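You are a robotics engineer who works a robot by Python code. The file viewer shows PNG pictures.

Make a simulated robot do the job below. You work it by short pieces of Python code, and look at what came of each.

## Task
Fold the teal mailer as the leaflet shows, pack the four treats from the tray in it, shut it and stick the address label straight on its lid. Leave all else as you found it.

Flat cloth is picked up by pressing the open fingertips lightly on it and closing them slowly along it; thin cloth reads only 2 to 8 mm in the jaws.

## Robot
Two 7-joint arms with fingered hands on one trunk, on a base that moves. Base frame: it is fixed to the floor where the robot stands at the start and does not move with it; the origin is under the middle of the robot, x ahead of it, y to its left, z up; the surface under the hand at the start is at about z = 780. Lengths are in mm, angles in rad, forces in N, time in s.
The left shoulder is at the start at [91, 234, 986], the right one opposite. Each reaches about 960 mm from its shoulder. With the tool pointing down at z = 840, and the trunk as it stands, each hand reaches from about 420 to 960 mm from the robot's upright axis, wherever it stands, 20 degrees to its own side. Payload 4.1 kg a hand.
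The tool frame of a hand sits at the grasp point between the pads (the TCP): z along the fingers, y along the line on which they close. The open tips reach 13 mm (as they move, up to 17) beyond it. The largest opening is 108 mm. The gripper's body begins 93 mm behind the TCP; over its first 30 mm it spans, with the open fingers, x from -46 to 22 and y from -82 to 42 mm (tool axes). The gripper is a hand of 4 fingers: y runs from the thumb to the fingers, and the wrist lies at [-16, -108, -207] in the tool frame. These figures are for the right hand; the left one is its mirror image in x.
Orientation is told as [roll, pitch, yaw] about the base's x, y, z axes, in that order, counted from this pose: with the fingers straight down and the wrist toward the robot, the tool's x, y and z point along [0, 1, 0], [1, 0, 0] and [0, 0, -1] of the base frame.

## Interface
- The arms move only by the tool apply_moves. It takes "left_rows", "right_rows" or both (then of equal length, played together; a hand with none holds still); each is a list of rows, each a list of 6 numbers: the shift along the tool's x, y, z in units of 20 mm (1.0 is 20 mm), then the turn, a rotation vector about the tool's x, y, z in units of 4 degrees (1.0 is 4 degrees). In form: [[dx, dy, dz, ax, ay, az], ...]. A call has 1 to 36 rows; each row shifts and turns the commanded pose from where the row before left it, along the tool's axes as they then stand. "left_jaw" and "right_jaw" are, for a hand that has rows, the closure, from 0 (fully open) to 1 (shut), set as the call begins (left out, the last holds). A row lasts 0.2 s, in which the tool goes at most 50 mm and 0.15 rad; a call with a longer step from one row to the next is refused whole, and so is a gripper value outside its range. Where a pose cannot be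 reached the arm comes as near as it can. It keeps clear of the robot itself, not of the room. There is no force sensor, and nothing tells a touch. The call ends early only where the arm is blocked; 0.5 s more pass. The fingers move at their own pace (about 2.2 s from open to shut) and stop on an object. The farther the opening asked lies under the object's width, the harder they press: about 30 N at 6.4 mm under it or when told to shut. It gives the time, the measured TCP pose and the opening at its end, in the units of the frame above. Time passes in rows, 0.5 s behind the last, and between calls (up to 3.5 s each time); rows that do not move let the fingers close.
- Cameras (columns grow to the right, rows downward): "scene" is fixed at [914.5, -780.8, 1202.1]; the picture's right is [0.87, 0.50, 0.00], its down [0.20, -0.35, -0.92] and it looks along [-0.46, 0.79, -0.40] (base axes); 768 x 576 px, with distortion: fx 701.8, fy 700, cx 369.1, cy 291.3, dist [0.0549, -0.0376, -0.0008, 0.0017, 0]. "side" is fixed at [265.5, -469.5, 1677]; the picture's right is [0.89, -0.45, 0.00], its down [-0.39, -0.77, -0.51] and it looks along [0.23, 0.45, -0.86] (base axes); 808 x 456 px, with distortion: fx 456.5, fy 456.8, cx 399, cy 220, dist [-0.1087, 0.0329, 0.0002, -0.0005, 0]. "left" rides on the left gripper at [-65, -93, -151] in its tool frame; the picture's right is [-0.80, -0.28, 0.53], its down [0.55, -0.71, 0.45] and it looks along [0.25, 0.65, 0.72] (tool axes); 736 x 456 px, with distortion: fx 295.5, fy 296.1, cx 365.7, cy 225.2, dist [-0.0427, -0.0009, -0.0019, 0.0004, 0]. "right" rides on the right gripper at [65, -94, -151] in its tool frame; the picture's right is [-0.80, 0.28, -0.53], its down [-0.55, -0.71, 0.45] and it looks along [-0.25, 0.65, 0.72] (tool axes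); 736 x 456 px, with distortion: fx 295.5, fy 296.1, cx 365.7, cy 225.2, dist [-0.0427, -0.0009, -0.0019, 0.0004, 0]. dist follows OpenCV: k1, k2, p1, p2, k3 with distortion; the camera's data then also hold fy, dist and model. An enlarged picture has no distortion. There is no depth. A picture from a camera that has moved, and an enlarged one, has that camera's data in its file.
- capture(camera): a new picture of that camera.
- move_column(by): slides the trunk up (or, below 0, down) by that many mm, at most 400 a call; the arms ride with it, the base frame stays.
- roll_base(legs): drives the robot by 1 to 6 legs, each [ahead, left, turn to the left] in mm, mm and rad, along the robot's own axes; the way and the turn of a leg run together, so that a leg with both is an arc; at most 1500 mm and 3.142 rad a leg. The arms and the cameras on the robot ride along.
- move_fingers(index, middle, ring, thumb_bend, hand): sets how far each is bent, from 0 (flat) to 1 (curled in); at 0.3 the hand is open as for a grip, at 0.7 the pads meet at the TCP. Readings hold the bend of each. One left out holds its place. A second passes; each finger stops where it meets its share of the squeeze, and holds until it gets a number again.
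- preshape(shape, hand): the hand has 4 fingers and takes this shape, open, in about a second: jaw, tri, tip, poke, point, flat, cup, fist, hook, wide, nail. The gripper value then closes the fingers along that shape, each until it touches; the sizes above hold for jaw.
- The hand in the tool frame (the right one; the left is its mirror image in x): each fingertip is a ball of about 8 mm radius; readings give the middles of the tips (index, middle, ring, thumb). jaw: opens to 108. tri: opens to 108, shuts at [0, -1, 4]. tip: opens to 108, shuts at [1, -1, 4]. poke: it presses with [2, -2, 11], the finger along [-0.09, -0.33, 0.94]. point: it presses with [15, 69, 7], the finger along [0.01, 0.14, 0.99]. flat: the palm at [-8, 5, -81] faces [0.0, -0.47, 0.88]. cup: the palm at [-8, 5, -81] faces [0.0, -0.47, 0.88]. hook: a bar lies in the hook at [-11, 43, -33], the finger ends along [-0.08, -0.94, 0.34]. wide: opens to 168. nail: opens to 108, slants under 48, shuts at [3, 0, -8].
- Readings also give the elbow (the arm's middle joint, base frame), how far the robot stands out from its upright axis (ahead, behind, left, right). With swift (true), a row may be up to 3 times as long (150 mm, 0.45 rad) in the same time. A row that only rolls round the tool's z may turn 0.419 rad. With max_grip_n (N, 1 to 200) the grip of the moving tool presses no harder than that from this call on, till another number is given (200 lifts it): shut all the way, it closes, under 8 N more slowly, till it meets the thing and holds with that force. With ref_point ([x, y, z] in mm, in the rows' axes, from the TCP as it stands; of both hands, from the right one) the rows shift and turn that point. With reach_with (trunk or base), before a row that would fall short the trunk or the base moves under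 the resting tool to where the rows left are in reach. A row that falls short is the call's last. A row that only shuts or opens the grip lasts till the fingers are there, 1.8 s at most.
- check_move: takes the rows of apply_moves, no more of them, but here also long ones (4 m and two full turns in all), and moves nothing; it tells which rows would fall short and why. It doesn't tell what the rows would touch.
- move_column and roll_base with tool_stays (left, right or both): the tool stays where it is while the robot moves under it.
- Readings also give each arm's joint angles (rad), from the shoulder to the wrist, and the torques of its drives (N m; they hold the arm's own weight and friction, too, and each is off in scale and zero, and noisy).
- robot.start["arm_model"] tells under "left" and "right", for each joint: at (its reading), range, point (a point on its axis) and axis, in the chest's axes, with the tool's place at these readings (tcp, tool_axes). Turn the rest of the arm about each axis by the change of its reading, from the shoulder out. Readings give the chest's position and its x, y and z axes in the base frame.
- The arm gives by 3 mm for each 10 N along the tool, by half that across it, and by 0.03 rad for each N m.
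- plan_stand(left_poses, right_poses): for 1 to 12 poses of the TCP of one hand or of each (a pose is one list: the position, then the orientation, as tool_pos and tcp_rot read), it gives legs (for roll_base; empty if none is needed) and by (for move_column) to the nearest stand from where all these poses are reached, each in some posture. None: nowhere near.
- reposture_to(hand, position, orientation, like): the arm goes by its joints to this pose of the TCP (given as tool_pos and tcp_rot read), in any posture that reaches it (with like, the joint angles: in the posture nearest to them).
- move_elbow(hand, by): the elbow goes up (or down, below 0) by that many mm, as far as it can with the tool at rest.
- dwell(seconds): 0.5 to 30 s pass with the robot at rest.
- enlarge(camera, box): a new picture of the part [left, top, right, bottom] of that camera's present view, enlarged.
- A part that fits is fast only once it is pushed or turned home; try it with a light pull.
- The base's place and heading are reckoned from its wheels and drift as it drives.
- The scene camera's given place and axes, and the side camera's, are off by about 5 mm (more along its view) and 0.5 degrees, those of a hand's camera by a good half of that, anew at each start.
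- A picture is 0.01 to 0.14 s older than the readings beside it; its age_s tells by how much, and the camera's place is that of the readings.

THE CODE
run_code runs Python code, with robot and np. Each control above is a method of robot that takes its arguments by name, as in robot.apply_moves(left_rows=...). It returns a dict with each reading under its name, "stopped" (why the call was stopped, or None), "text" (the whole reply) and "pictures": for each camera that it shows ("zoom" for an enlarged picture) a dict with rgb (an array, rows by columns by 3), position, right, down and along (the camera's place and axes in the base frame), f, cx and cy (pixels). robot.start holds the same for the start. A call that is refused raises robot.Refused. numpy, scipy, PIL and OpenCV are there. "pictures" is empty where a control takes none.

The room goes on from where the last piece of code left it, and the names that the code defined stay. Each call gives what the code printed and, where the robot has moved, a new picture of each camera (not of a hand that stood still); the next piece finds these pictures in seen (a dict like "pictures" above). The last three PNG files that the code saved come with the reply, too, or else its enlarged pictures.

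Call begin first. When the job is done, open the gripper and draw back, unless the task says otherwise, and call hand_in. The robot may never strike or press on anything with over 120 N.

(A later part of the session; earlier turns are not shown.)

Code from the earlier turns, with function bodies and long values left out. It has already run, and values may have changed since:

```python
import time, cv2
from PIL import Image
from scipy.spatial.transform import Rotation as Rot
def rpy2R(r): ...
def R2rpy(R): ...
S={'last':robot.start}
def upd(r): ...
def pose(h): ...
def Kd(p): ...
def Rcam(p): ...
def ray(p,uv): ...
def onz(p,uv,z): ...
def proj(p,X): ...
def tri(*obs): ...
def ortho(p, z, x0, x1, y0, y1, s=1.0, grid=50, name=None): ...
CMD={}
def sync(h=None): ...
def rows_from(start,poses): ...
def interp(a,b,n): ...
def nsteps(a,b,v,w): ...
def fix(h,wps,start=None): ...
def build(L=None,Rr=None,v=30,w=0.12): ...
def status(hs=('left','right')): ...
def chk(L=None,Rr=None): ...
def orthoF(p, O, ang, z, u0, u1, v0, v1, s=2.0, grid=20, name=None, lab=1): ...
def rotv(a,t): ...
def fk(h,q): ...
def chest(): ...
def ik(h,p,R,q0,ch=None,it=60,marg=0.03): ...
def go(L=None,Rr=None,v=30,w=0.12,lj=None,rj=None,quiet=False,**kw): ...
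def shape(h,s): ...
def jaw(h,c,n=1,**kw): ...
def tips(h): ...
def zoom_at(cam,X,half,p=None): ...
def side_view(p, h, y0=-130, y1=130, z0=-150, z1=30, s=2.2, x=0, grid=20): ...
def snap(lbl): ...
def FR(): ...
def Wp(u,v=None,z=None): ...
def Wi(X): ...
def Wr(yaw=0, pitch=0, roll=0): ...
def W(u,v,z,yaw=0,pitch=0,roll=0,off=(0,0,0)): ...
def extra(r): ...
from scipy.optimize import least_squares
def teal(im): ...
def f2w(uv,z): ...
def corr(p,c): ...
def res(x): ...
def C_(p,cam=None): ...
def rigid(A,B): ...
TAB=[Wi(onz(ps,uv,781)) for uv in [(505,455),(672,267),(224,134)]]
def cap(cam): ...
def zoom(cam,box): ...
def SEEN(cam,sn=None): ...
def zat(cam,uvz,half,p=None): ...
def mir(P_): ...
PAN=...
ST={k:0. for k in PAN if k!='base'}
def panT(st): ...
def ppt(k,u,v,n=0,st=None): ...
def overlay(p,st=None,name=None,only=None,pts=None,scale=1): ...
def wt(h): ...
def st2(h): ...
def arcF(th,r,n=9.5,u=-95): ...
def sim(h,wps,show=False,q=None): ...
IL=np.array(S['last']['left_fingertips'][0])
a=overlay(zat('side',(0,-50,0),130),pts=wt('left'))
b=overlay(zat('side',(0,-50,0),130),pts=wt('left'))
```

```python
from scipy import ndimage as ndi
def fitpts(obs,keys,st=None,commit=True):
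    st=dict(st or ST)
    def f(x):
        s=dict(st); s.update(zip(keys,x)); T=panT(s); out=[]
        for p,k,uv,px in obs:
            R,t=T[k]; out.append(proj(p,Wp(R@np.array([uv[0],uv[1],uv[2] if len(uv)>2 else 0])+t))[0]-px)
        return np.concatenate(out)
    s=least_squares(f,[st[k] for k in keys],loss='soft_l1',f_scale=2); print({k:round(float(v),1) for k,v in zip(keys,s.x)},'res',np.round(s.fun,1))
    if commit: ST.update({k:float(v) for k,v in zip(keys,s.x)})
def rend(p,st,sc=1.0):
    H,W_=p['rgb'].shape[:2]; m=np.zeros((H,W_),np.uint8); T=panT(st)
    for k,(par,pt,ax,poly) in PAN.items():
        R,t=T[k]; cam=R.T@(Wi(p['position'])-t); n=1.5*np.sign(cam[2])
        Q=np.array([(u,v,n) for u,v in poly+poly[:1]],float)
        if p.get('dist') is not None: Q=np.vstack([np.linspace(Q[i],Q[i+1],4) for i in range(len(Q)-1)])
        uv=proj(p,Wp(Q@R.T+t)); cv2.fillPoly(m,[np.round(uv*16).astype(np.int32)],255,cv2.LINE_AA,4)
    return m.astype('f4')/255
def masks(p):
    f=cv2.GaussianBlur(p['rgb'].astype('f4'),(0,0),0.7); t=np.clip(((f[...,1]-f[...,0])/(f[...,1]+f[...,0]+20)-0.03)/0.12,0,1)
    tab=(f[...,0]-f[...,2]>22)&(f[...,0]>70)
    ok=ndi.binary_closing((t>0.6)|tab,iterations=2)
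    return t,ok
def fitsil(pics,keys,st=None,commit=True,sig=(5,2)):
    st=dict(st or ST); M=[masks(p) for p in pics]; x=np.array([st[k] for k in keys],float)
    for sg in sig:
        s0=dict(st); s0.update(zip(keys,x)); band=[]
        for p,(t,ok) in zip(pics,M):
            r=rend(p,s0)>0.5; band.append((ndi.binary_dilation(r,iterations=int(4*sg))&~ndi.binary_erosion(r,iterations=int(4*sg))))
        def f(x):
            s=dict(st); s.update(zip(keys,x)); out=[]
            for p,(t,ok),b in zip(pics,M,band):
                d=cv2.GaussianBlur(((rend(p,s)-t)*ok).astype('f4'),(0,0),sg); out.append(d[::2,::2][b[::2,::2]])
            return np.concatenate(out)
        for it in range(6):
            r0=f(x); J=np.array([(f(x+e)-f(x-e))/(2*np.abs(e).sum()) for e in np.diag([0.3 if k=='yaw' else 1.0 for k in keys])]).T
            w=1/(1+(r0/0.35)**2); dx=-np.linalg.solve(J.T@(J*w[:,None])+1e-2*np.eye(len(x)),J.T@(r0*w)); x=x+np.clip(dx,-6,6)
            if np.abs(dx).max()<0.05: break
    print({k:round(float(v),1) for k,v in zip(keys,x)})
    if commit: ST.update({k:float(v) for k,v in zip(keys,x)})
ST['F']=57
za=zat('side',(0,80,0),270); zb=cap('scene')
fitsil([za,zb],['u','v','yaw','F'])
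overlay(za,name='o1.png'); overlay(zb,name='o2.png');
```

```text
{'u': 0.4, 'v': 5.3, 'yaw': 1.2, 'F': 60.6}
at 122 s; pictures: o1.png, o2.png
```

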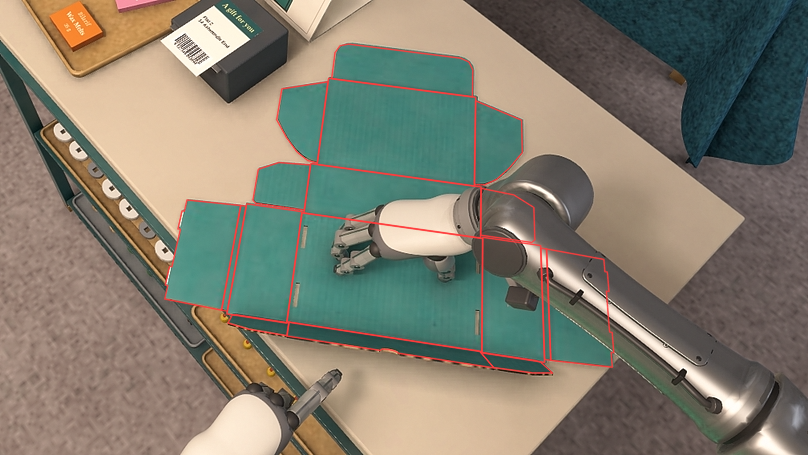

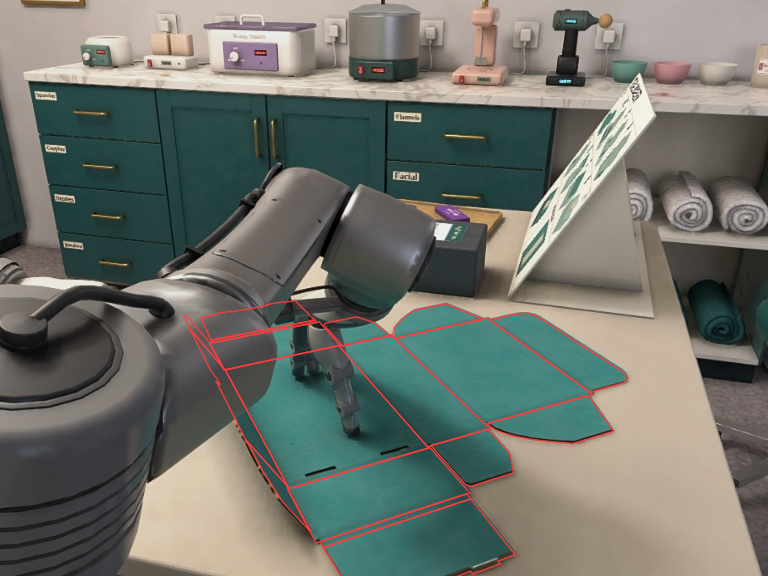

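```python
def Bx(u,v=None,z=None):
    x=np.array(u if v is None else [u,v,z],float); return Rot.from_euler('z',ST['yaw'],degrees=True).as_matrix()@x+[ST['u'],ST['v'],0]
def Bi(X): return (np.array(X,float)-[ST['u'],ST['v'],0])@Rot.from_euler('z',ST['yaw'],degrees=True).as_matrix()
def B(u,v,z,yaw=0,pitch=0,roll=0,off=(0,0,0)): return W(*Bx(u,v,z),yaw+ST['yaw'],pitch,roll,off)
def ft(h,i=0): return np.array(S['last'][h+'_fingertips'][i],float)
def st3(h):
    r=S['last']; p,R=pose(h)
    print(h,'tcp',np.round(Bi(Wi(p)),1),'err',np.round(Wi(p)-Wi(CMD[h][0]),1),'tips',np.round(Bi(wt(h)),1).tolist(),'w',r[h+'_grip_width'],'q',np.round(r[h+'_joint angles'],2))
go(Rr=[W(5,10,25,90),B(0,22,25,90),B(0,22,16,90)],quiet=True); go(Rr=[B(0,22,7,90)],v=4,quiet=True); st3('right')
IL=ft('left'); print(IL)
go(L=[B(*arcF(50,55,u=-20),-30,28,off=IL)],quiet=True)
go(L=[B(*arcF(t,55,u=-20),-30,28,off=IL) for t in (60,75,90,105,120,130)],v=10,quiet=True); st3('left'); st3('right')
ST['F']=130
za=zat('side',(0,-20,0),150); a=overlay(za,pts=wt('left'))
go(L=[B(*arcF(t,55,u=-20),-30,28,off=IL) for t in (110,90,70)]+[B(-30,-130,55,-30,28,off=IL)],v=10,quiet=True)
ST['F']=90
zb=zat('side',(0,-20,0),150); b=overlay(zb,pts=wt('left'))
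Image.fromarray(np.vstack([a,b])).save('o1.png')
```

```text
right tcp [ 0.8 22.2 12.9] err [0.8 0.2 5.9] tips [[-60.8, 14.6, 10.2], [-61.2, 31.8, 11.2], [-61.4, 49.7, 14.3], [61.6, 29.6, 10.9]] w 102.2 q [ 1.22  0.51 -1.1   1.25  1.74 -1.07 -0.8 ]
[-14.8  67.3   0.1]
left tcp [-60.1 -88.1  18.2] err [ 2.5 -1.  -0. ] tips [[-16.6, -43.3, 53.1], [-88.1, -113.4, 67.6], [-104.7, -109.5, 73.0], [-42.3, -80.1, 59.4]] w 0.0 q [ 0.64  0.82 -1.18  2.11 -0.18 -0.89  1.28]
right tcp [-0.8 21.9 13.3] err [-0.8 -0.1  6.3] tips [[-62.5, 14.2, 10.9], [-62.7, 32.0, 11.7], [-63.0, 49.3, 15.1], [56.8, 29.2, 9.8]] w 104.0 q [ 1.22  0.51 -1.09  1.25  1.74 -1.07 -0.8 ]
at 130 s; pictures: scene, right, left, side, o1.png
```

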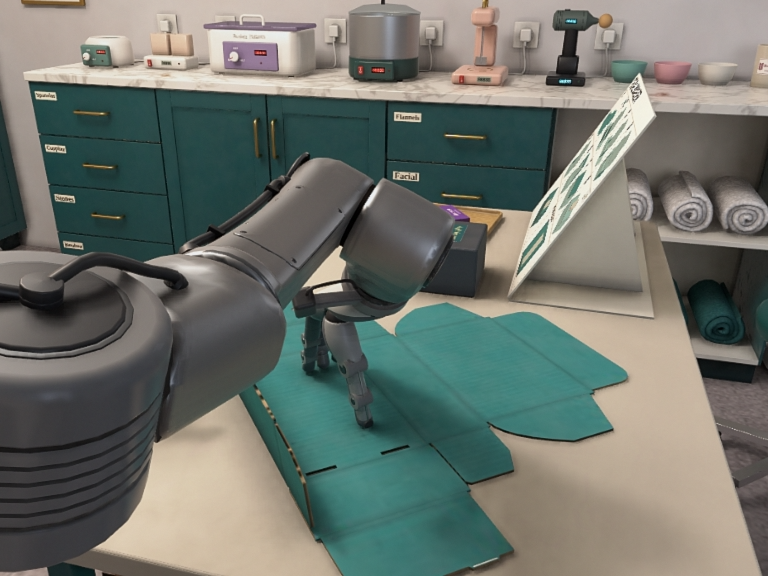

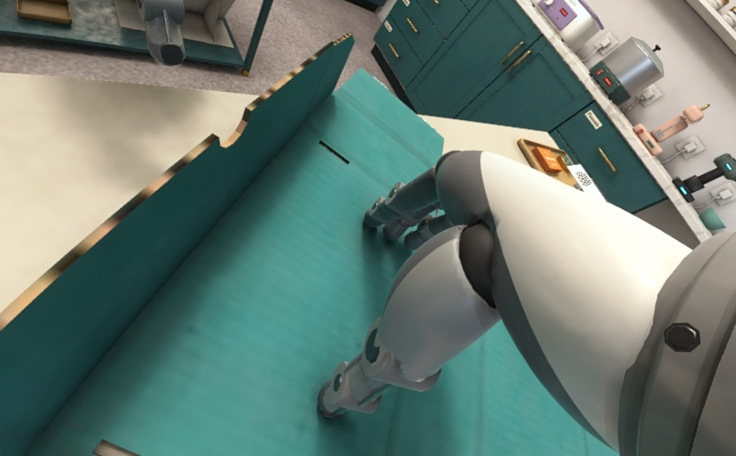

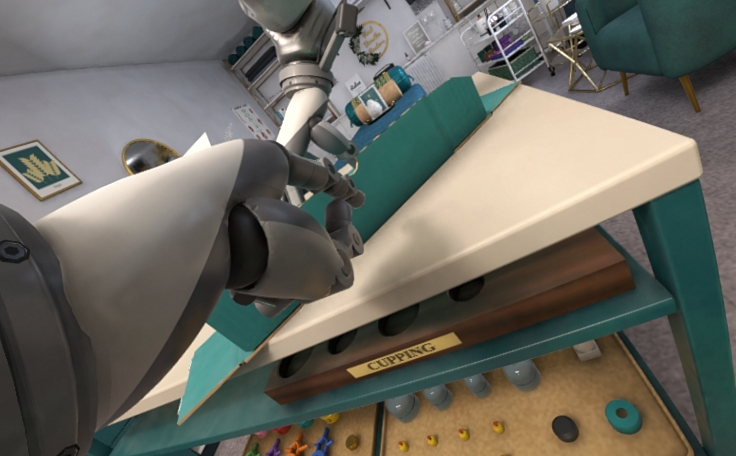

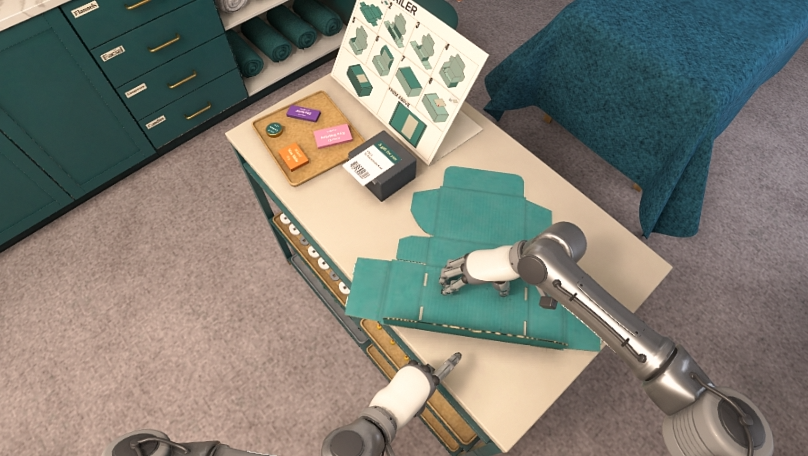

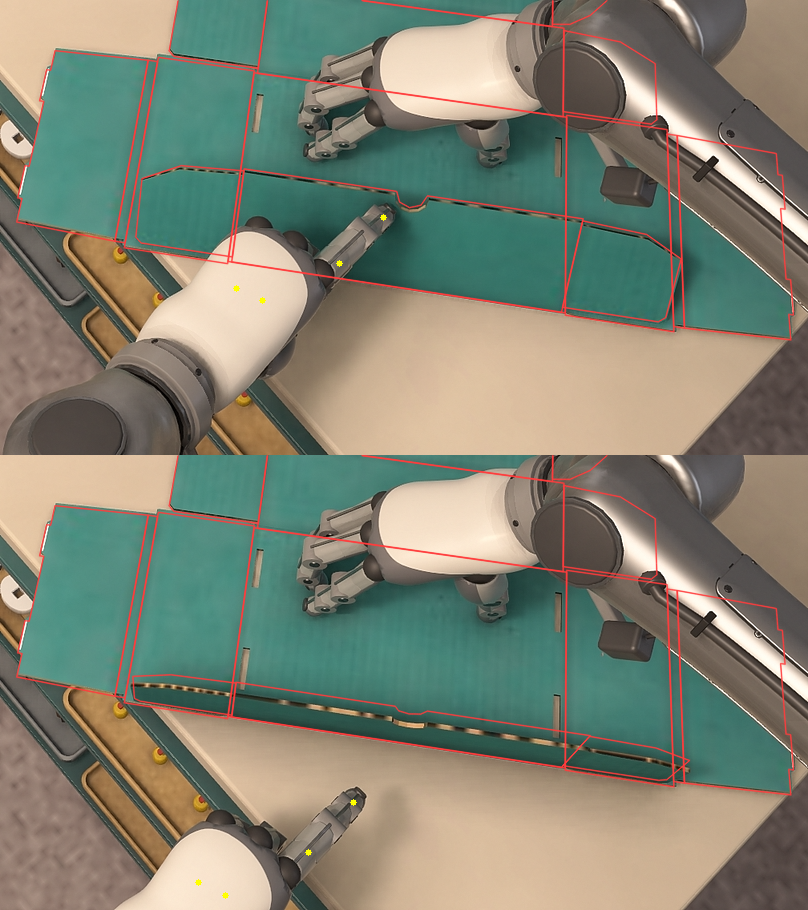

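```python
ST['F']=84
def meas(keys,cams=('scene','right')):
    pics=[cap(c) for c in cams]; fitsil(pics,keys); return pics
def edge_angle(p,key,edges,rng,st=None):
    # score: brown/beige (non-teal) edge band along the given panel edges
    st=dict(st or ST); f=p['rgb'].astype('f4'); t=(f[...,1]-f[...,0])/(f[...,1]+f[...,0]+20); out=[]
    for a in rng:
        st[key]=a; T=panT(st); sc=[]
        for k,e0,e1 in edges:
            R,tt=T[k]; Q=np.linspace([*e0,0],[*e1,0],40); uv=proj(p,Wp(Q@R.T+tt)); sc.append(ndi.map_coordinates(t,[uv[:,1],uv[:,0]],order=1,cval=0.3))
        out.append(np.mean(np.concatenate(sc)))
    out=np.array(out); w=np.clip(np.percentile(out,0)+0.5*(np.median(out)-out.min())-out,0,None); return float((w*rng).sum()/w.sum())
EF=[('F',(-100,-142.5),(-15,-142.5)),('F',(15,-142.5),(100,-142.5))]
print(edge_angle(zb,'F',EF,np.arange(75,100,.25)))
upd(robot.dwell(seconds=20))
zb=zat('side',(0,-20,0),150); print(edge_angle(zb,'F',EF,np.arange(75,100,.25)))
go(L=[B(*arcF(75,55,u=-20),-30,28,off=IL)]+[B(*arcF(t,55,u=-20),-30,28,off=IL) for t in (90,105,120,130,136)],v=10,quiet=True)
za=zat('side',(0,-20,0),150); print(edge_angle(za,'F',EF,np.arange(115,160,.25)))
go(L=[B(*arcF(t,55,u=-20),-30,28,off=IL) for t in (110,90,70)]+[B(-30,-130,55,-30,28,off=IL)],v=10,quiet=True)
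zb=zat('side',(0,-20,0),150); ST['F']=edge_angle(zb,'F',EF,np.arange(75,105,.25)); print(ST['F'])
overlay(zb,name='o1.png');
```

```text
83.41916663960919
83.33866593272002
132.118256563759
90.1383136231811
at 156 s; pictures: scene, left, side, o1.png
```

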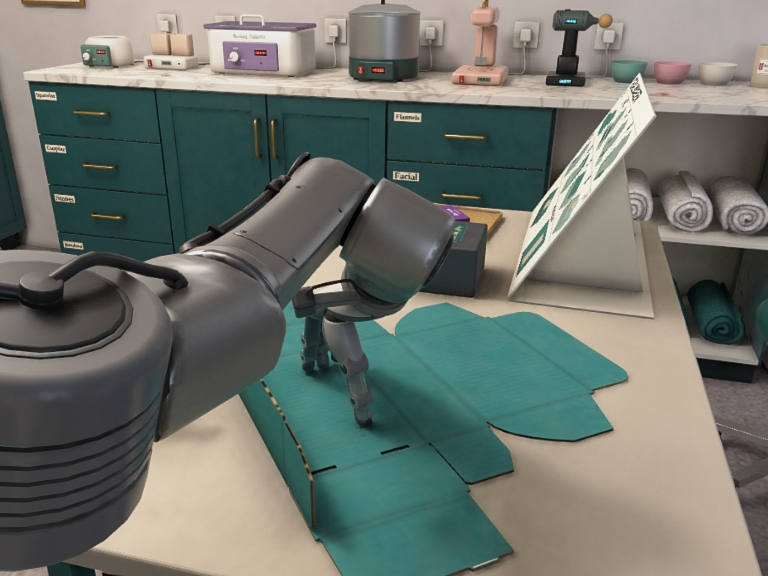

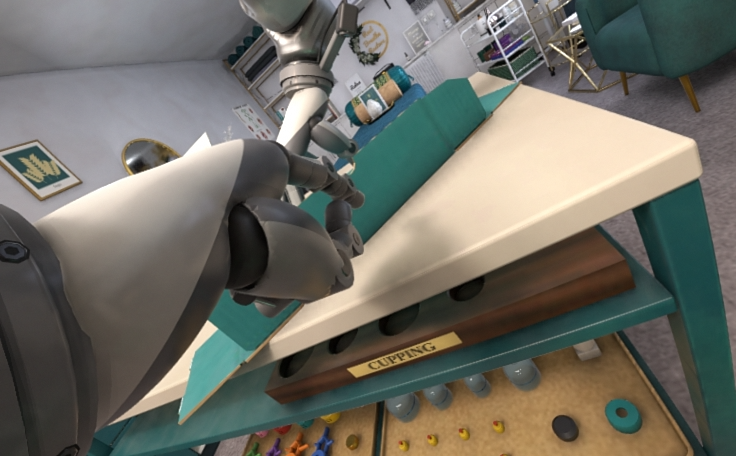

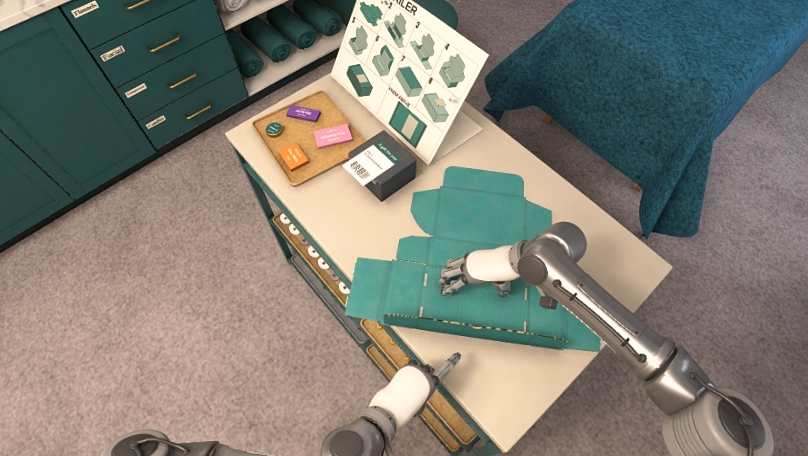

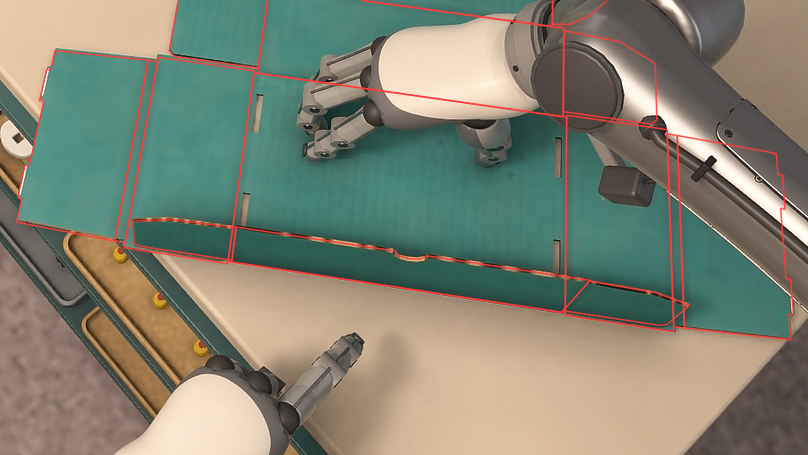

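```python
go(Rr=[B(0,22,130,90),W(300,-20,200,45,10)],L=[B(-60,-170,100,-30,28,off=IL),W(-100,-150,170,-15,10)],quiet=True)
shape('left','jaw'); jaw('left',0.45)
go(L=[B(-10,-71,130,0),B(-30,-71,45,0)],quiet=True); st3('left')
jaw('left',1.0,max_grip_n=20); jaw('left',1.0); st3('left'); print(S['last']['left_fingertips'])
```

```text
NOTE: left hand out of reach, approached as far as the arm can: row 9 (row 9: joint 3, 4 at its end (1 is at the shoulder); short by 12.0 mm and 0.035 rad)
left pos [ 353.6 -338.2  874.7] rpy [-0.007 -0.402  0.489] err [-22.  -37.  -76.3] [ 0.119 -0.194 -0.181] w 103.6 q [ 1.84  0.92 -2.56  2.52 -0.38 -1.25  2.44] elb [  57. -206. 1262.]
right pos [ 640.5 -298.1  935.4] rpy [-0.012 -0.063  2.226] err [-133.5  137.8  -45.6] [-0.099 -0.055  0.508] w 104.8 q [ 1.25  0.92 -1.    1.68  1.74 -1.04 -0.37] elb [ 739. -732. 1108.]
left tcp [-30.9 -73.2  46.2] err [-0.9 -2.2  1.2] tips [[-21.4, -36.4, 42.6], [-40.5, -36.1, 42.2], [-59.2, -35.3, 46.5], [-35.4, -110.9, 42.8]] w 59.0 q [ 1.87  0.63 -2.19  2.08  0.74 -0.98  2.28]
left tcp [-30.7 -73.2  46.2] err [-0.7 -2.2  1.2] tips [[-26.0, -69.3, 42.1], [-41.3, -70.3, 43.0], [-58.7, -71.7, 45.8], [-29.9, -84.8, 42.9]] w 0.0 q [ 1.87  0.63 -2.19  2.08  0.74 -0.98  2.28]
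[[-4.7, 3.9, 4.1], [10.6, 2.8, 3.2], [28.0, 1.4, 0.3], [-0.9, -11.6, 3.3]]
at 170 s; pictures: scene, right, left, side
```

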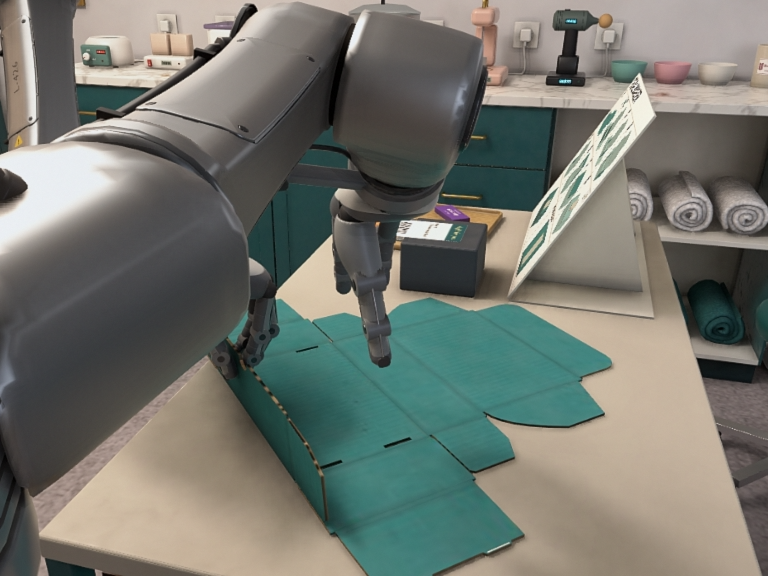

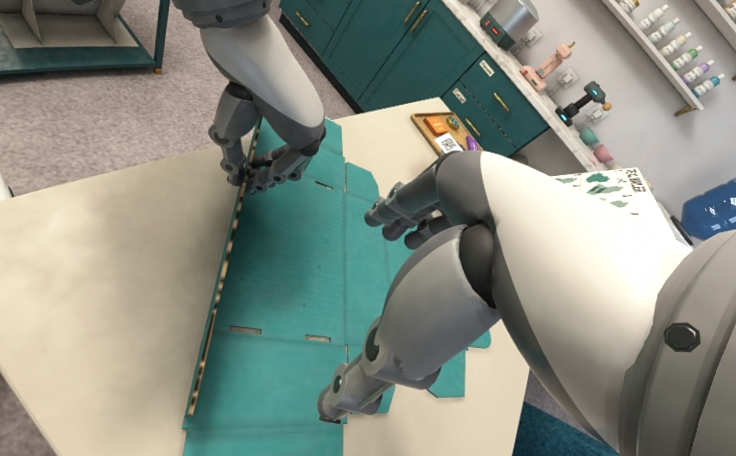

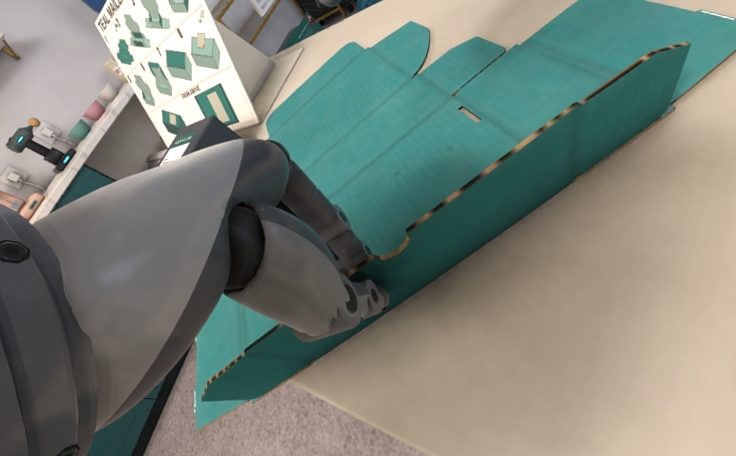

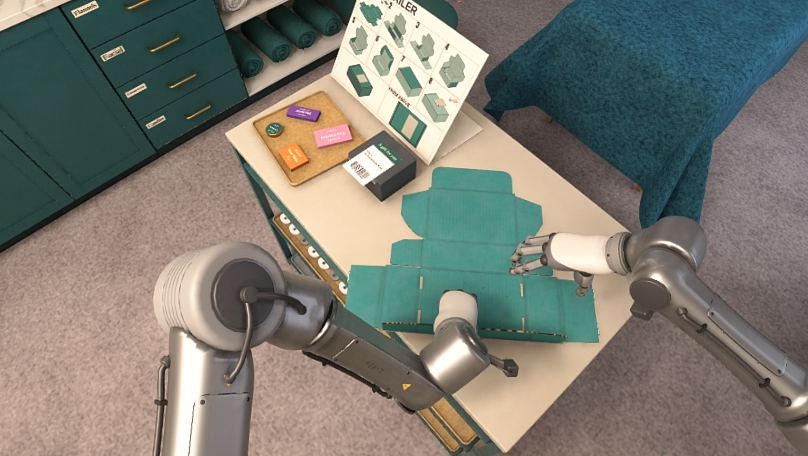

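```python
_go2=go
class MoveFail(Exception): pass
def go(*a,**k):
    k.setdefault('quiet',True)
    if not _go2(*a,**k): raise MoveFail('move fell short or stopped')
    return True
go(Rr=[W(330,-20,220,45,10)])
r=upd(robot.move_elbow(hand='left',by=-120)); print(extra(r)); st3('left')
ST.update(yaw=4.5,v=10)
za=zat('side',(0,80,0),270); zb=cap('scene')
fitsil([za,zb],['u','v','yaw'],sig=(8,4,2))
overlay(za,name='o1.png'); print(edge_angle(za,'F',EF[1:],np.arange(75,105,.25)))
```

```text
left tcp [-30.5 -71.7  47.4] err [-0.5 -0.7  2.4] tips [[-25.8, -68.8, 43.3], [-40.0, -68.9, 44.1], [-57.7, -71.4, 47.6], [-28.9, -82.6, 44.0]] w 0.0 q [ 1.49  0.71 -1.77  2.07  0.69 -1.29  1.97]
{'u': -9.4, 'v': 6.6, 'yaw': 7.2}
86.22299523841083
at 174 s; pictures: scene, right, side, o1.png
```

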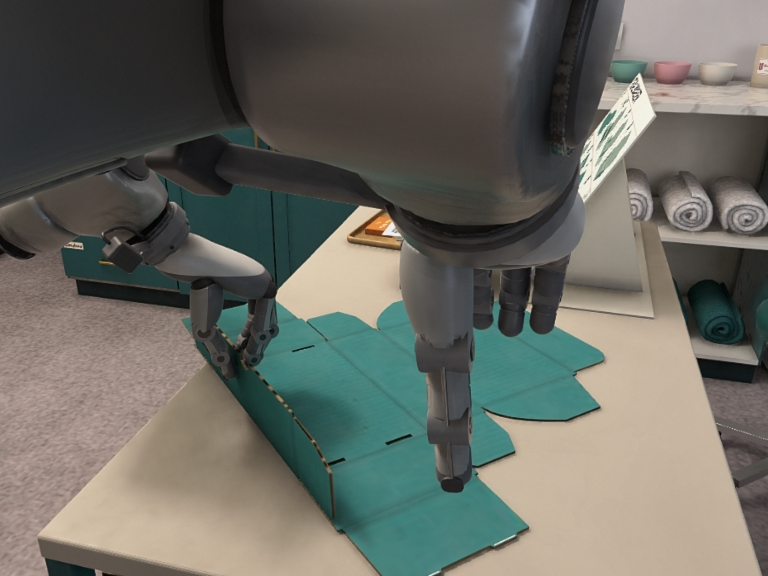

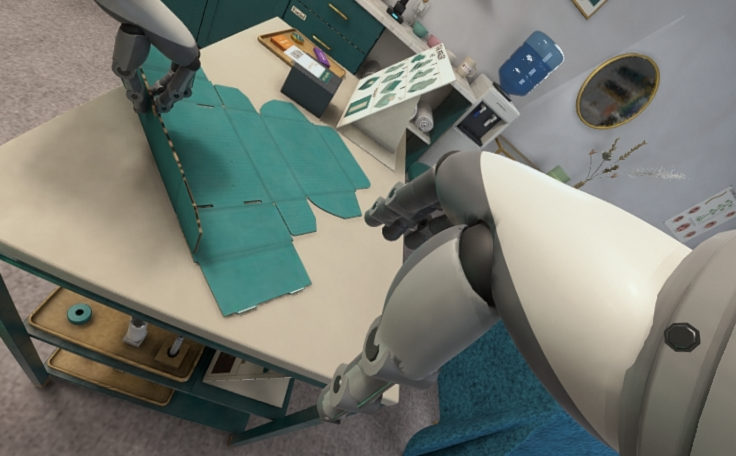

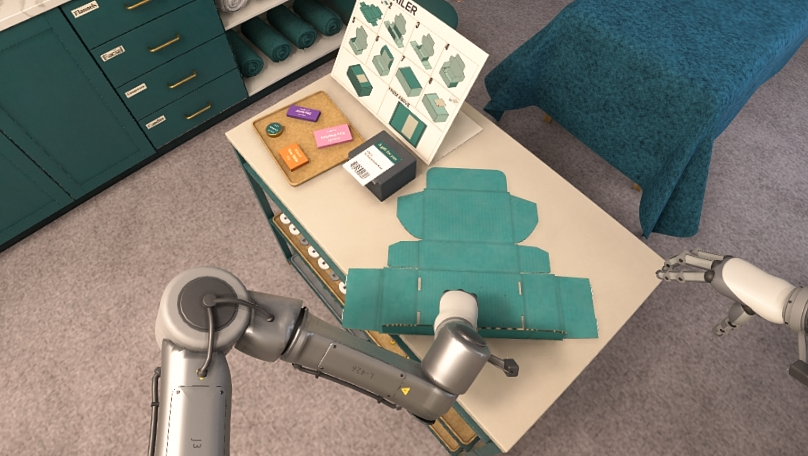

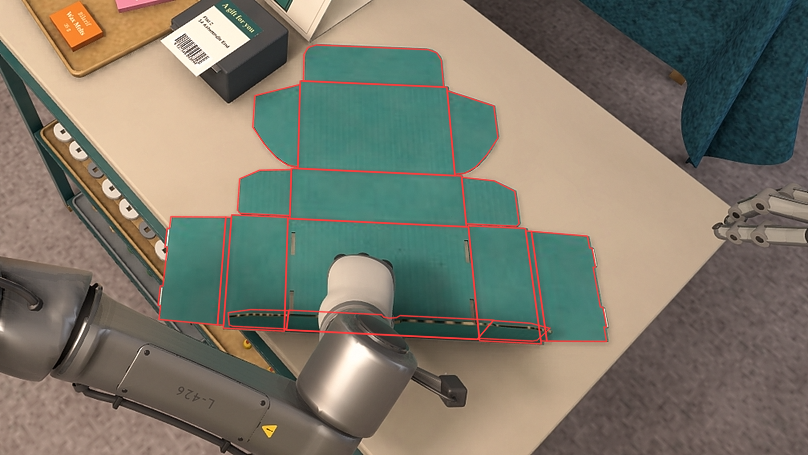

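```python
def carry_wps(h,u,v,yaw,n=6,dz=0):
    p,R=CMD[h]; b=Bi(Wi(p)); out=[]
    for t in np.arange(1,n+1)/n:
        y=ST['yaw']+(yaw-ST['yaw'])*t; Rz=Rot.from_euler('z',y,degrees=True).as_matrix()
        c=np.array([ST['u']+(u-ST['u'])*t,ST['v']+(v-ST['v'])*t,dz])
        out.append((Wp(Rz@b+c),Rot.from_euler('z',y-ST['yaw'],degrees=True).as_matrix()@R))
    return out
wp=carry_wps('left',118,-84,-39)
c=chk(L=wp)['text'].split('\n')[0]; print(c,sim('left',wp))
if c.startswith('every'):
    go(L=wp,v=10,w=0.04); ST.update(u=118,v=-84,yaw=-39); st3('left')
    za=zat('side',Bx(0,80,0),280)
    fitsil([za],['u','v','yaw'],sig=(10,5,2)); overlay(za,name='o1.png')
```

```text
every row is in reach (0.0, 0.41, [1.54, 0.69, -1.84, 2.06, 0.6, -0.78, 1.43], [[-348.0, -216.0, 387.0], [-256.0, -199.0, 328.0], [-36.0, -186.0, 252.0], [-12.0, -163.0, 208.0]])
left tcp [-28.8 -70.6  46.2] err [-1.2  0.2  1.2] tips [[-18.3, -67.6, 41.6], [-38.2, -67.0, 42.8], [-55.2, -66.6, 47.4], [-27.8, -80.0, 44.6]] w 0.0 q [ 1.54  0.69 -1.84  2.07  0.59 -0.78  1.44]
{'u': 121.0, 'v': -90.9, 'yaw': -40.2}
at 179 s; pictures: scene, left, side, o1.png
```

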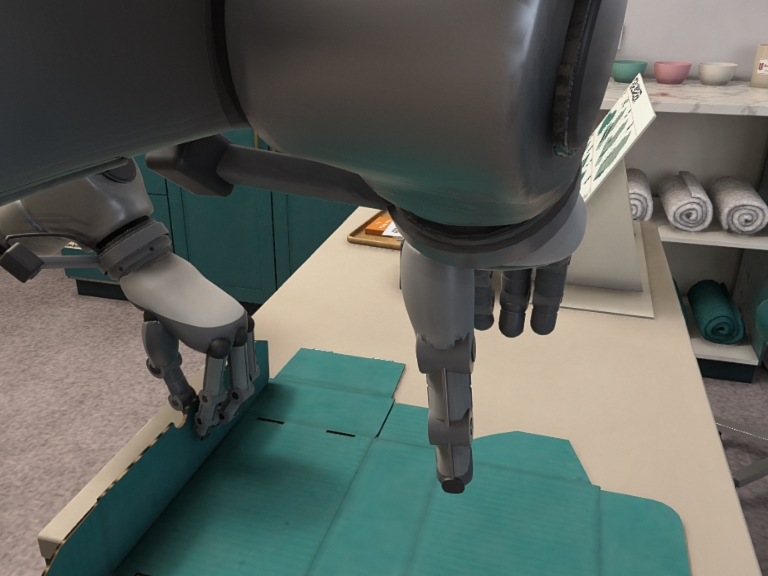

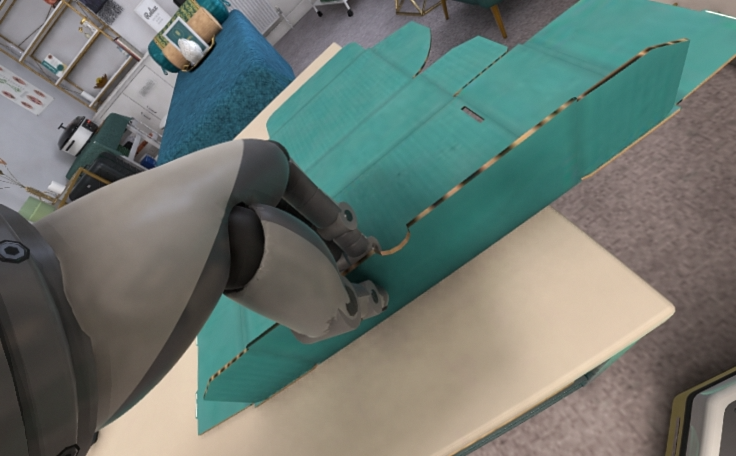

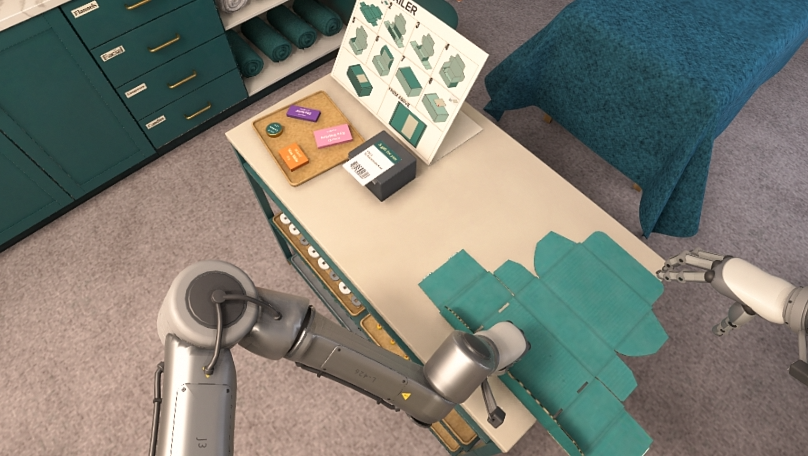

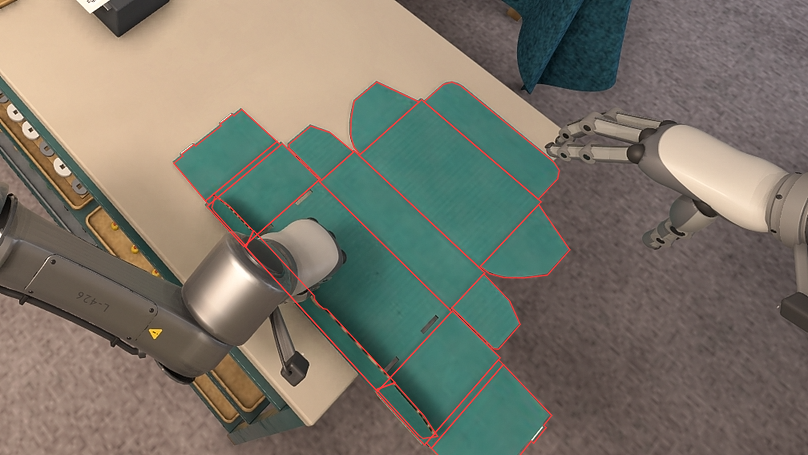

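```python
from matplotlib.path import Path as MPath
```

```text
Traceback (most recent call last):
  File "code35", line 2, in <module>
    from matplotlib.path import Path as MPath
ModuleNotFoundError: No module named 'matplotlib'
at 179 s; pictures: none, as the robot has not moved
```

```python
FM={0:((9,27,-83),(47.6,28.4,18.2)),1:((-10,34,-88),(52,33,19.5)),2:((-28,31,-88.5),(50.4,31.1,19.7))}
def finger_pts(i,tip):
    b,L=FM[i]; b=np.array(b,float); d=np.array(tip)-b; D=np.linalg.norm(d); best=None
    for a in np.radians(np.arange(0,100,1.)):
        an=np.array([0,-a,-a-min(a,np.radians(72))]); P_=np.cumsum(np.c_[np.sin(an),np.cos(an)]*np.array(L)[:,None],0)
        e=abs(np.linalg.norm(P_[-1])-D)
        if best is None or e<best[0]: best=(e,P_)
    P_=best[1]; r=np.arctan2(d[1],d[2])-np.arctan2(*P_[-1]); c,s=np.cos(r),np.sin(r); P_=np.c_[P_[:,0]*c+P_[:,1]*s,-P_[:,0]*s+P_[:,1]*c]
    return [b,b+[d[0]*.5,*P_[0]],b+[d[0]*.8,*P_[1]],np.array(tip,float)]
def thumb_pts(tip):
    b=np.array([5,-29,-100.]); d=np.array(tip)-b; D=min(np.linalg.norm(d),105.9); l1,l2=43.6,62.6
    al=np.arccos(np.clip((l1*l1+D*D-l2*l2)/(2*l1*D),-1,1)); e=d/np.linalg.norm(d); n=np.array([0,-e[2],e[1]]); n/=np.linalg.norm(n)
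    m=b+l1*(e*np.cos(al)+n*np.sin(al)); return [b,m,m+(np.array(tip)-m)*.6,np.array(tip,float)]
def spheres(h,tp=None):
    tp=np.array(S['last'][h+'_fingertips'] if tp is None else tp,float).copy(); sg=1 if h=='right' else -1; tp[:,0]*=sg; out=[]
    def seg(n,a,b,ra,rb):
        k=max(2,int(np.linalg.norm(np.array(b)-a)/6)+1)
        for t in np.linspace(0,1,k): out.append((n,np.array(a)*(1-t)+np.array(b)*t,ra*(1-t)+rb*t))
    for i,n in enumerate(('idx','mid','ring')):
        p=finger_pts(i,tp[i]); seg(n+'P',p[0],p[1],10,10); seg(n+'M',p[1],p[2],9.5,9); seg(n+'D',p[2],p[3]*.6+p[2]*.4,9,8); out.append((n+'T',p[3],8))
    p=thumb_pts(tp[3]); seg('thP',p[0],p[1],16,13); seg('thM',p[1],p[2],10,9); seg('thD',p[2],p[3]*.7+p[2]*.3,9,8); out.append(('thT',p[3],8))
    for xa,xb in ((8,5),(-10,-13),(-28,-31)):
        seg('palm',(xa,26,-91),(xb,-10,-110),11,19); seg('palm',(xb,-10,-110),(xb*.6-6,-60,-142),19,26)
    seg('wrist',(-16,-72,-160),(-16,-90,-183),34,42); seg('wrist',(-16,-108,-207),(-16,-141,-251),48,52)
    seg('cam',(65,-97,-155),(20,-100,-190),22,8)
    return [o[0] for o in out],np.array([o[1]*[sg,1,1] for o in out]),np.array([o[2] for o in out])
def polydist(Q,poly):
    poly=np.array(poly,float); a=poly; b=np.roll(poly,-1,0); ab=b-a
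    t=np.clip(((Q[:,None,:2]-a)*ab).sum(-1)/(ab*ab).sum(-1),0,1); d=np.linalg.norm(Q[:,None,:2]-(a+t[...,None]*ab),axis=-1).min(1)
    x,y=Q[:,0:1],Q[:,1:2]
    with np.errstate(all='ignore'): ins=(((a[:,1]>y)!=(b[:,1]>y))&(x<a[:,0]+(y-a[:,1])*ab[:,0]/ab[:,1])).sum(1)%2==1
    return np.where(ins,0,d)
TABP=[TAB[0][:2],TAB[1][:2],TAB[1][:2]+TAB[2][:2]-TAB[0][:2],TAB[2][:2]]
def clear(h,T,st=None,sp=None,thr=6,other=None):
    N,C,Rd=sp or spheres(h); X=Wi(C@T[1].T+T[0]); res={}
    def add(k,d):
        for i in np.where(d<thr)[0]:
            key=(N[i],k); res[key]=min(res.get(key,99),d[i])
    for k,(R,t) in panT(st or ST).items():
        Q=(X-t)@R; add(k,np.hypot(polydist(Q,PAN[k][3]),np.maximum(np.abs(Q[:,2])-1.5,0))-Rd)
    add('table',np.hypot(polydist(X,TABP),np.maximum(np.maximum(X[:,2],-25-X[:,2]),0))-Rd)
    if other is not None:
        T2,sp2=other; X2=Wi(sp2[1]@T2[1].T+T2[0]); D=np.linalg.norm(X[:,None]-X2,axis=-1)-Rd[:,None]-sp2[2]; add('OTHER',D.min(1)-10)
    return ' '.join('%s/%s:%.0f'%(a,b,v) for (a,b),v in sorted(res.items(),key=lambda kv:kv[1])[:9])
def fingers(h,**k): return upd(robot.move_fingers(hand=h,**k))
jaw('left',0.5,max_grip_n=200)
go(L=[B(-30,-71,130,0)])
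jaw('left',0.0)
shape('right','point'); fingers('right',index=0.0); upd(robot.dwell(seconds=1)); print(S['last']['right_fingertips'],S['last']['right_bend'])
wp=[B(0,-40,130,-45),B(3,-15,110,-90),B(3,-15,20,-90)]
print(chk(L=wp)['text'].split('\n')[0],sim('left',wp)); print(clear('left',wp[-1]))
```

```text
[[11.9, 104.1, -26.2], [-11.1, -8.9, -60.3], [-26.5, -10.1, -68.1], [10.9, 35.4, -29.3]] [0.0, 0.99, 1.0, 1.0]
every row is in reach (0.1, 0.37, [1.47, 0.35, -1.45, 1.31, 2.16, -1.09, -1.24], [[-232.0, -202.0, 330.0], [-144.0, -140.0, 308.0], [41.0, -22.0, 227.0], [67.0, -43.0, 183.0]])
midT/base:5 idxT/base:5
at 192 s; pictures: scene, right, left, side
```

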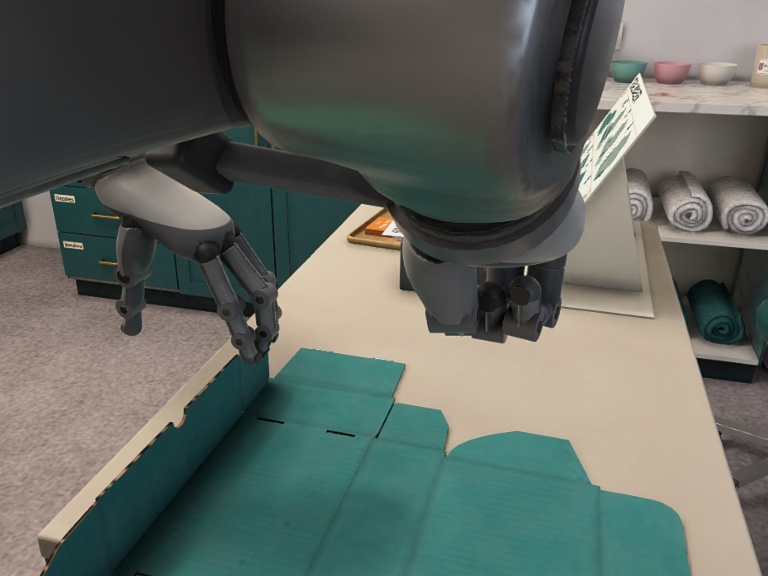

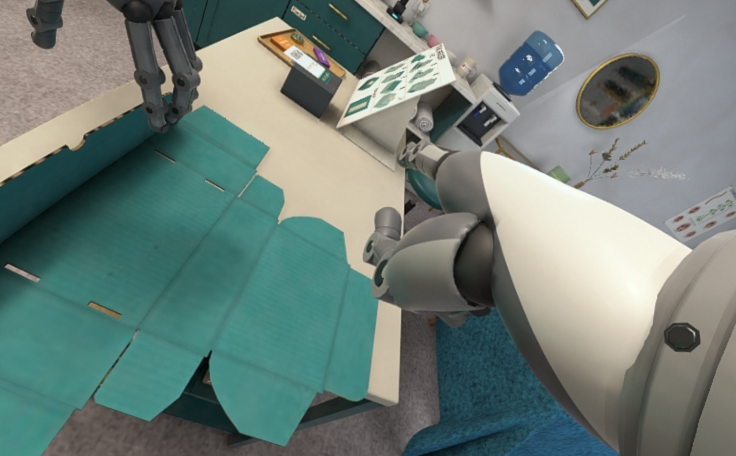

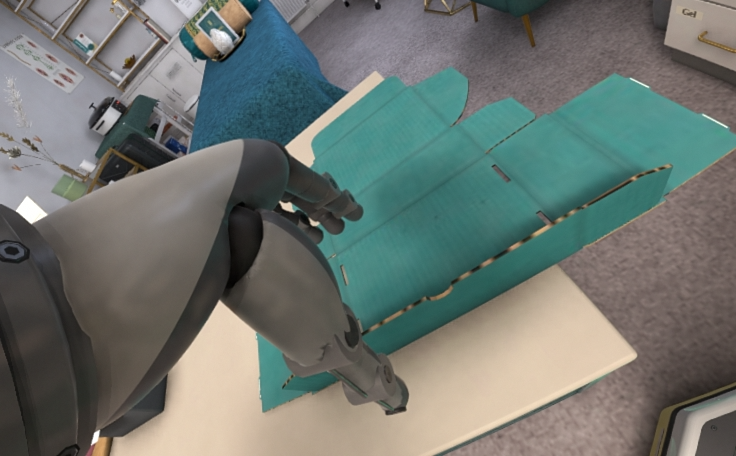

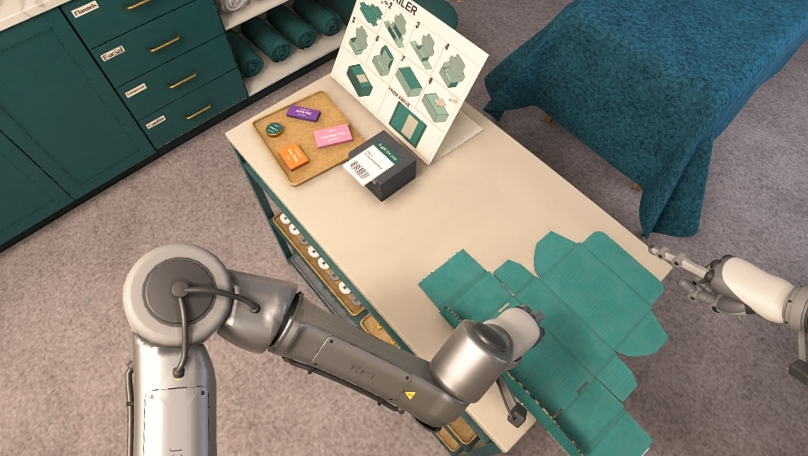

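```python
def onbase(h,u,v,yaw,pitch=0,roll=0,press=0,top=2.5):
    T=B(u,v,0,yaw,pitch,roll); zmin=(np.array(S['last'][h+'_fingertips'])@T[1].T)[:,2].min()
    return B(u,v,top+8-zmin-press,yaw,pitch,roll)
go(L=[B(0,-40,130,-45),B(3,-12,110,-90,2,10),onbase('left',3,-12,-90,2,10,-5)])
za=zat('side',Bx(0,80,0),280); fitsil([za],['u','v','yaw'],sig=(4,2))
go(L=[onbase('left',3,-12,-90,2,10,6)],v=4); st3('left')
IR=ft('right')
def arcB(th,r,n=9.5,u=98): 
    t=np.radians(th); return (u,71+r*np.cos(t)+n*np.sin(t),1.5+r*np.sin(t)-n*np.cos(t))
planB=[(0,58,98,90,42,0),(15,58,98,90,42,0),(30,58,96,92,42,0),(45,58,92,98,38,0),(60,58,88,105,30,0),(75,58,85,108,20,0),(90,58,85,108,12,0),(102,58,85,108,10,0)]
spL=(CMD['left'],spheres('left'))
for th,r_,u,y,pi,ro in planB:
    T=B(*arcB(th,r_,u=u),y,pi,ro,off=IR); s=dict(ST,B=th); print(th,'R:',clear('right',T,s,other=spL),'| L:',clear('left',CMD['left'],s,thr=15))
pre=[B(330,160,120,90,25,off=IR),B(230,135,-20,90,42,off=IR),B(100,129,-20,90,42,off=IR)]
wp=pre+[B(*arcB(th,r_,u=u),y,pi,ro,off=IR) for th,r_,u,y,pi,ro in planB]
print(chk(Rr=wp)['text'].split('\n')[0],sim('right',pre),sim('right',wp))
```

```text
{'u': 120.2, 'v': -91.0, 'yaw': -40.1}
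left tcp [  2.9 -13.9  11.7] err [-1.3 -1.4  3.5] tips [[64.1, -22.2, 8.2], [64.1, -3.1, 11.5], [64.9, 13.7, 17.1], [-59.2, -6.9, 8.6]] w 103.6 q [ 1.42  0.46 -1.43  1.51  2.05 -0.9  -1.24]
0 R: idxT/B:0 idxD/B:1 idxD/BR:1 idxM/BR:1 idxP/BR:3 idxM/B:4 | L: idxT/base:-6 thT/base:-6 idxT/table:-4 midT/base:-3 thT/table:-3 midT/table:-0 idxD/base:1 thD/base:2 ringT/base:2
15 R: idxT/B:-0 idxD/B:1 idxD/BR:1 idxM/BR:1 idxP/BR:3 idxM/B:4 | L: idxT/base:-6 thT/base:-6 idxT/table:-4 midT/base:-3 thT/table:-3 midT/table:-0 idxD/base:1 thD/base:2 ringT/base:2
30 R: idxT/B:-0 idxD/B:1 idxD/BR:1 idxM/BR:1 idxM/B:3 idxP/BR:3 | L: idxT/base:-6 thT/base:-6 idxT/table:-4 midT/base:-3 thT/table:-3 midT/table:-0 idxD/base:1 thD/base:2 ringT/base:2
45 R: idxT/B:0 idxD/B:1 idxM/BR:2 idxD/BR:2 idxM/B:2 idxP/BR:5 | L: idxT/base:-6 thT/base:-6 idxT/table:-4 midT/base:-3 thT/table:-3 midT/table:-0 idxD/base:1 thD/base:2 ringT/base:2
60 R: idxT/B:-0 idxD/B:2 idxM/B:3 idxM/BR:3 idxD/BR:3 | L: idxT/base:-6 thT/base:-6 idxT/table:-4 midT/base:-3 thT/table:-3 midT/table:-0 idxD/base:1 thD/base:2 ringT/base:2
75 R: idxT/B:-0 idxD/B:2 idxM/B:4 idxM/BR:5 idxM/lid:6 idxD/lid:6 idxD/BR:6 | L: idxT/base:-6 thT/base:-6 idxT/table:-4 midT/base:-3 thT/table:-3 midT/table:-0 idxD/base:1 thD/base:2 ringT/base:2
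90 R: idxT/B:-0 idxD/B:2 idxM/B:5 | L: idxT/base:-6 thT/base:-6 idxT/table:-4 midT/base:-3 thT/table:-3 midT/table:-0 idxD/base:1 thD/base:2 ringT/base:2
102 R: idxT/B:0 idxD/B:3 | L: idxT/base:-6 thT/base:-6 idxT/table:-4 midT/base:-3 thT/table:-3 midT/table:-0 idxD/base:1 thD/base:2 ringT/base:2
every row is in reach (0.1, 0.12, [0.24, 1.01, -0.5, 1.45, 2.65, -0.64, -1.76], [[550.0, -511.0, 138.0], [556.0, -410.0, 95.0], [512.0, -215.0, -27.0], [470.0, -180.0, -38.0]]) (0.1, 0.12, [1.14, 1.45, -1.48, 1.9, 2.32, -0.52, -1.06], [[580.0, -425.0, 381.0], [544.0, -331.0, 336.0], [463.0, -158.0, 202.0], [426.0, -143.0, 165.0]])
at 196 s; pictures: scene, left, side, 192_zoom.png
```

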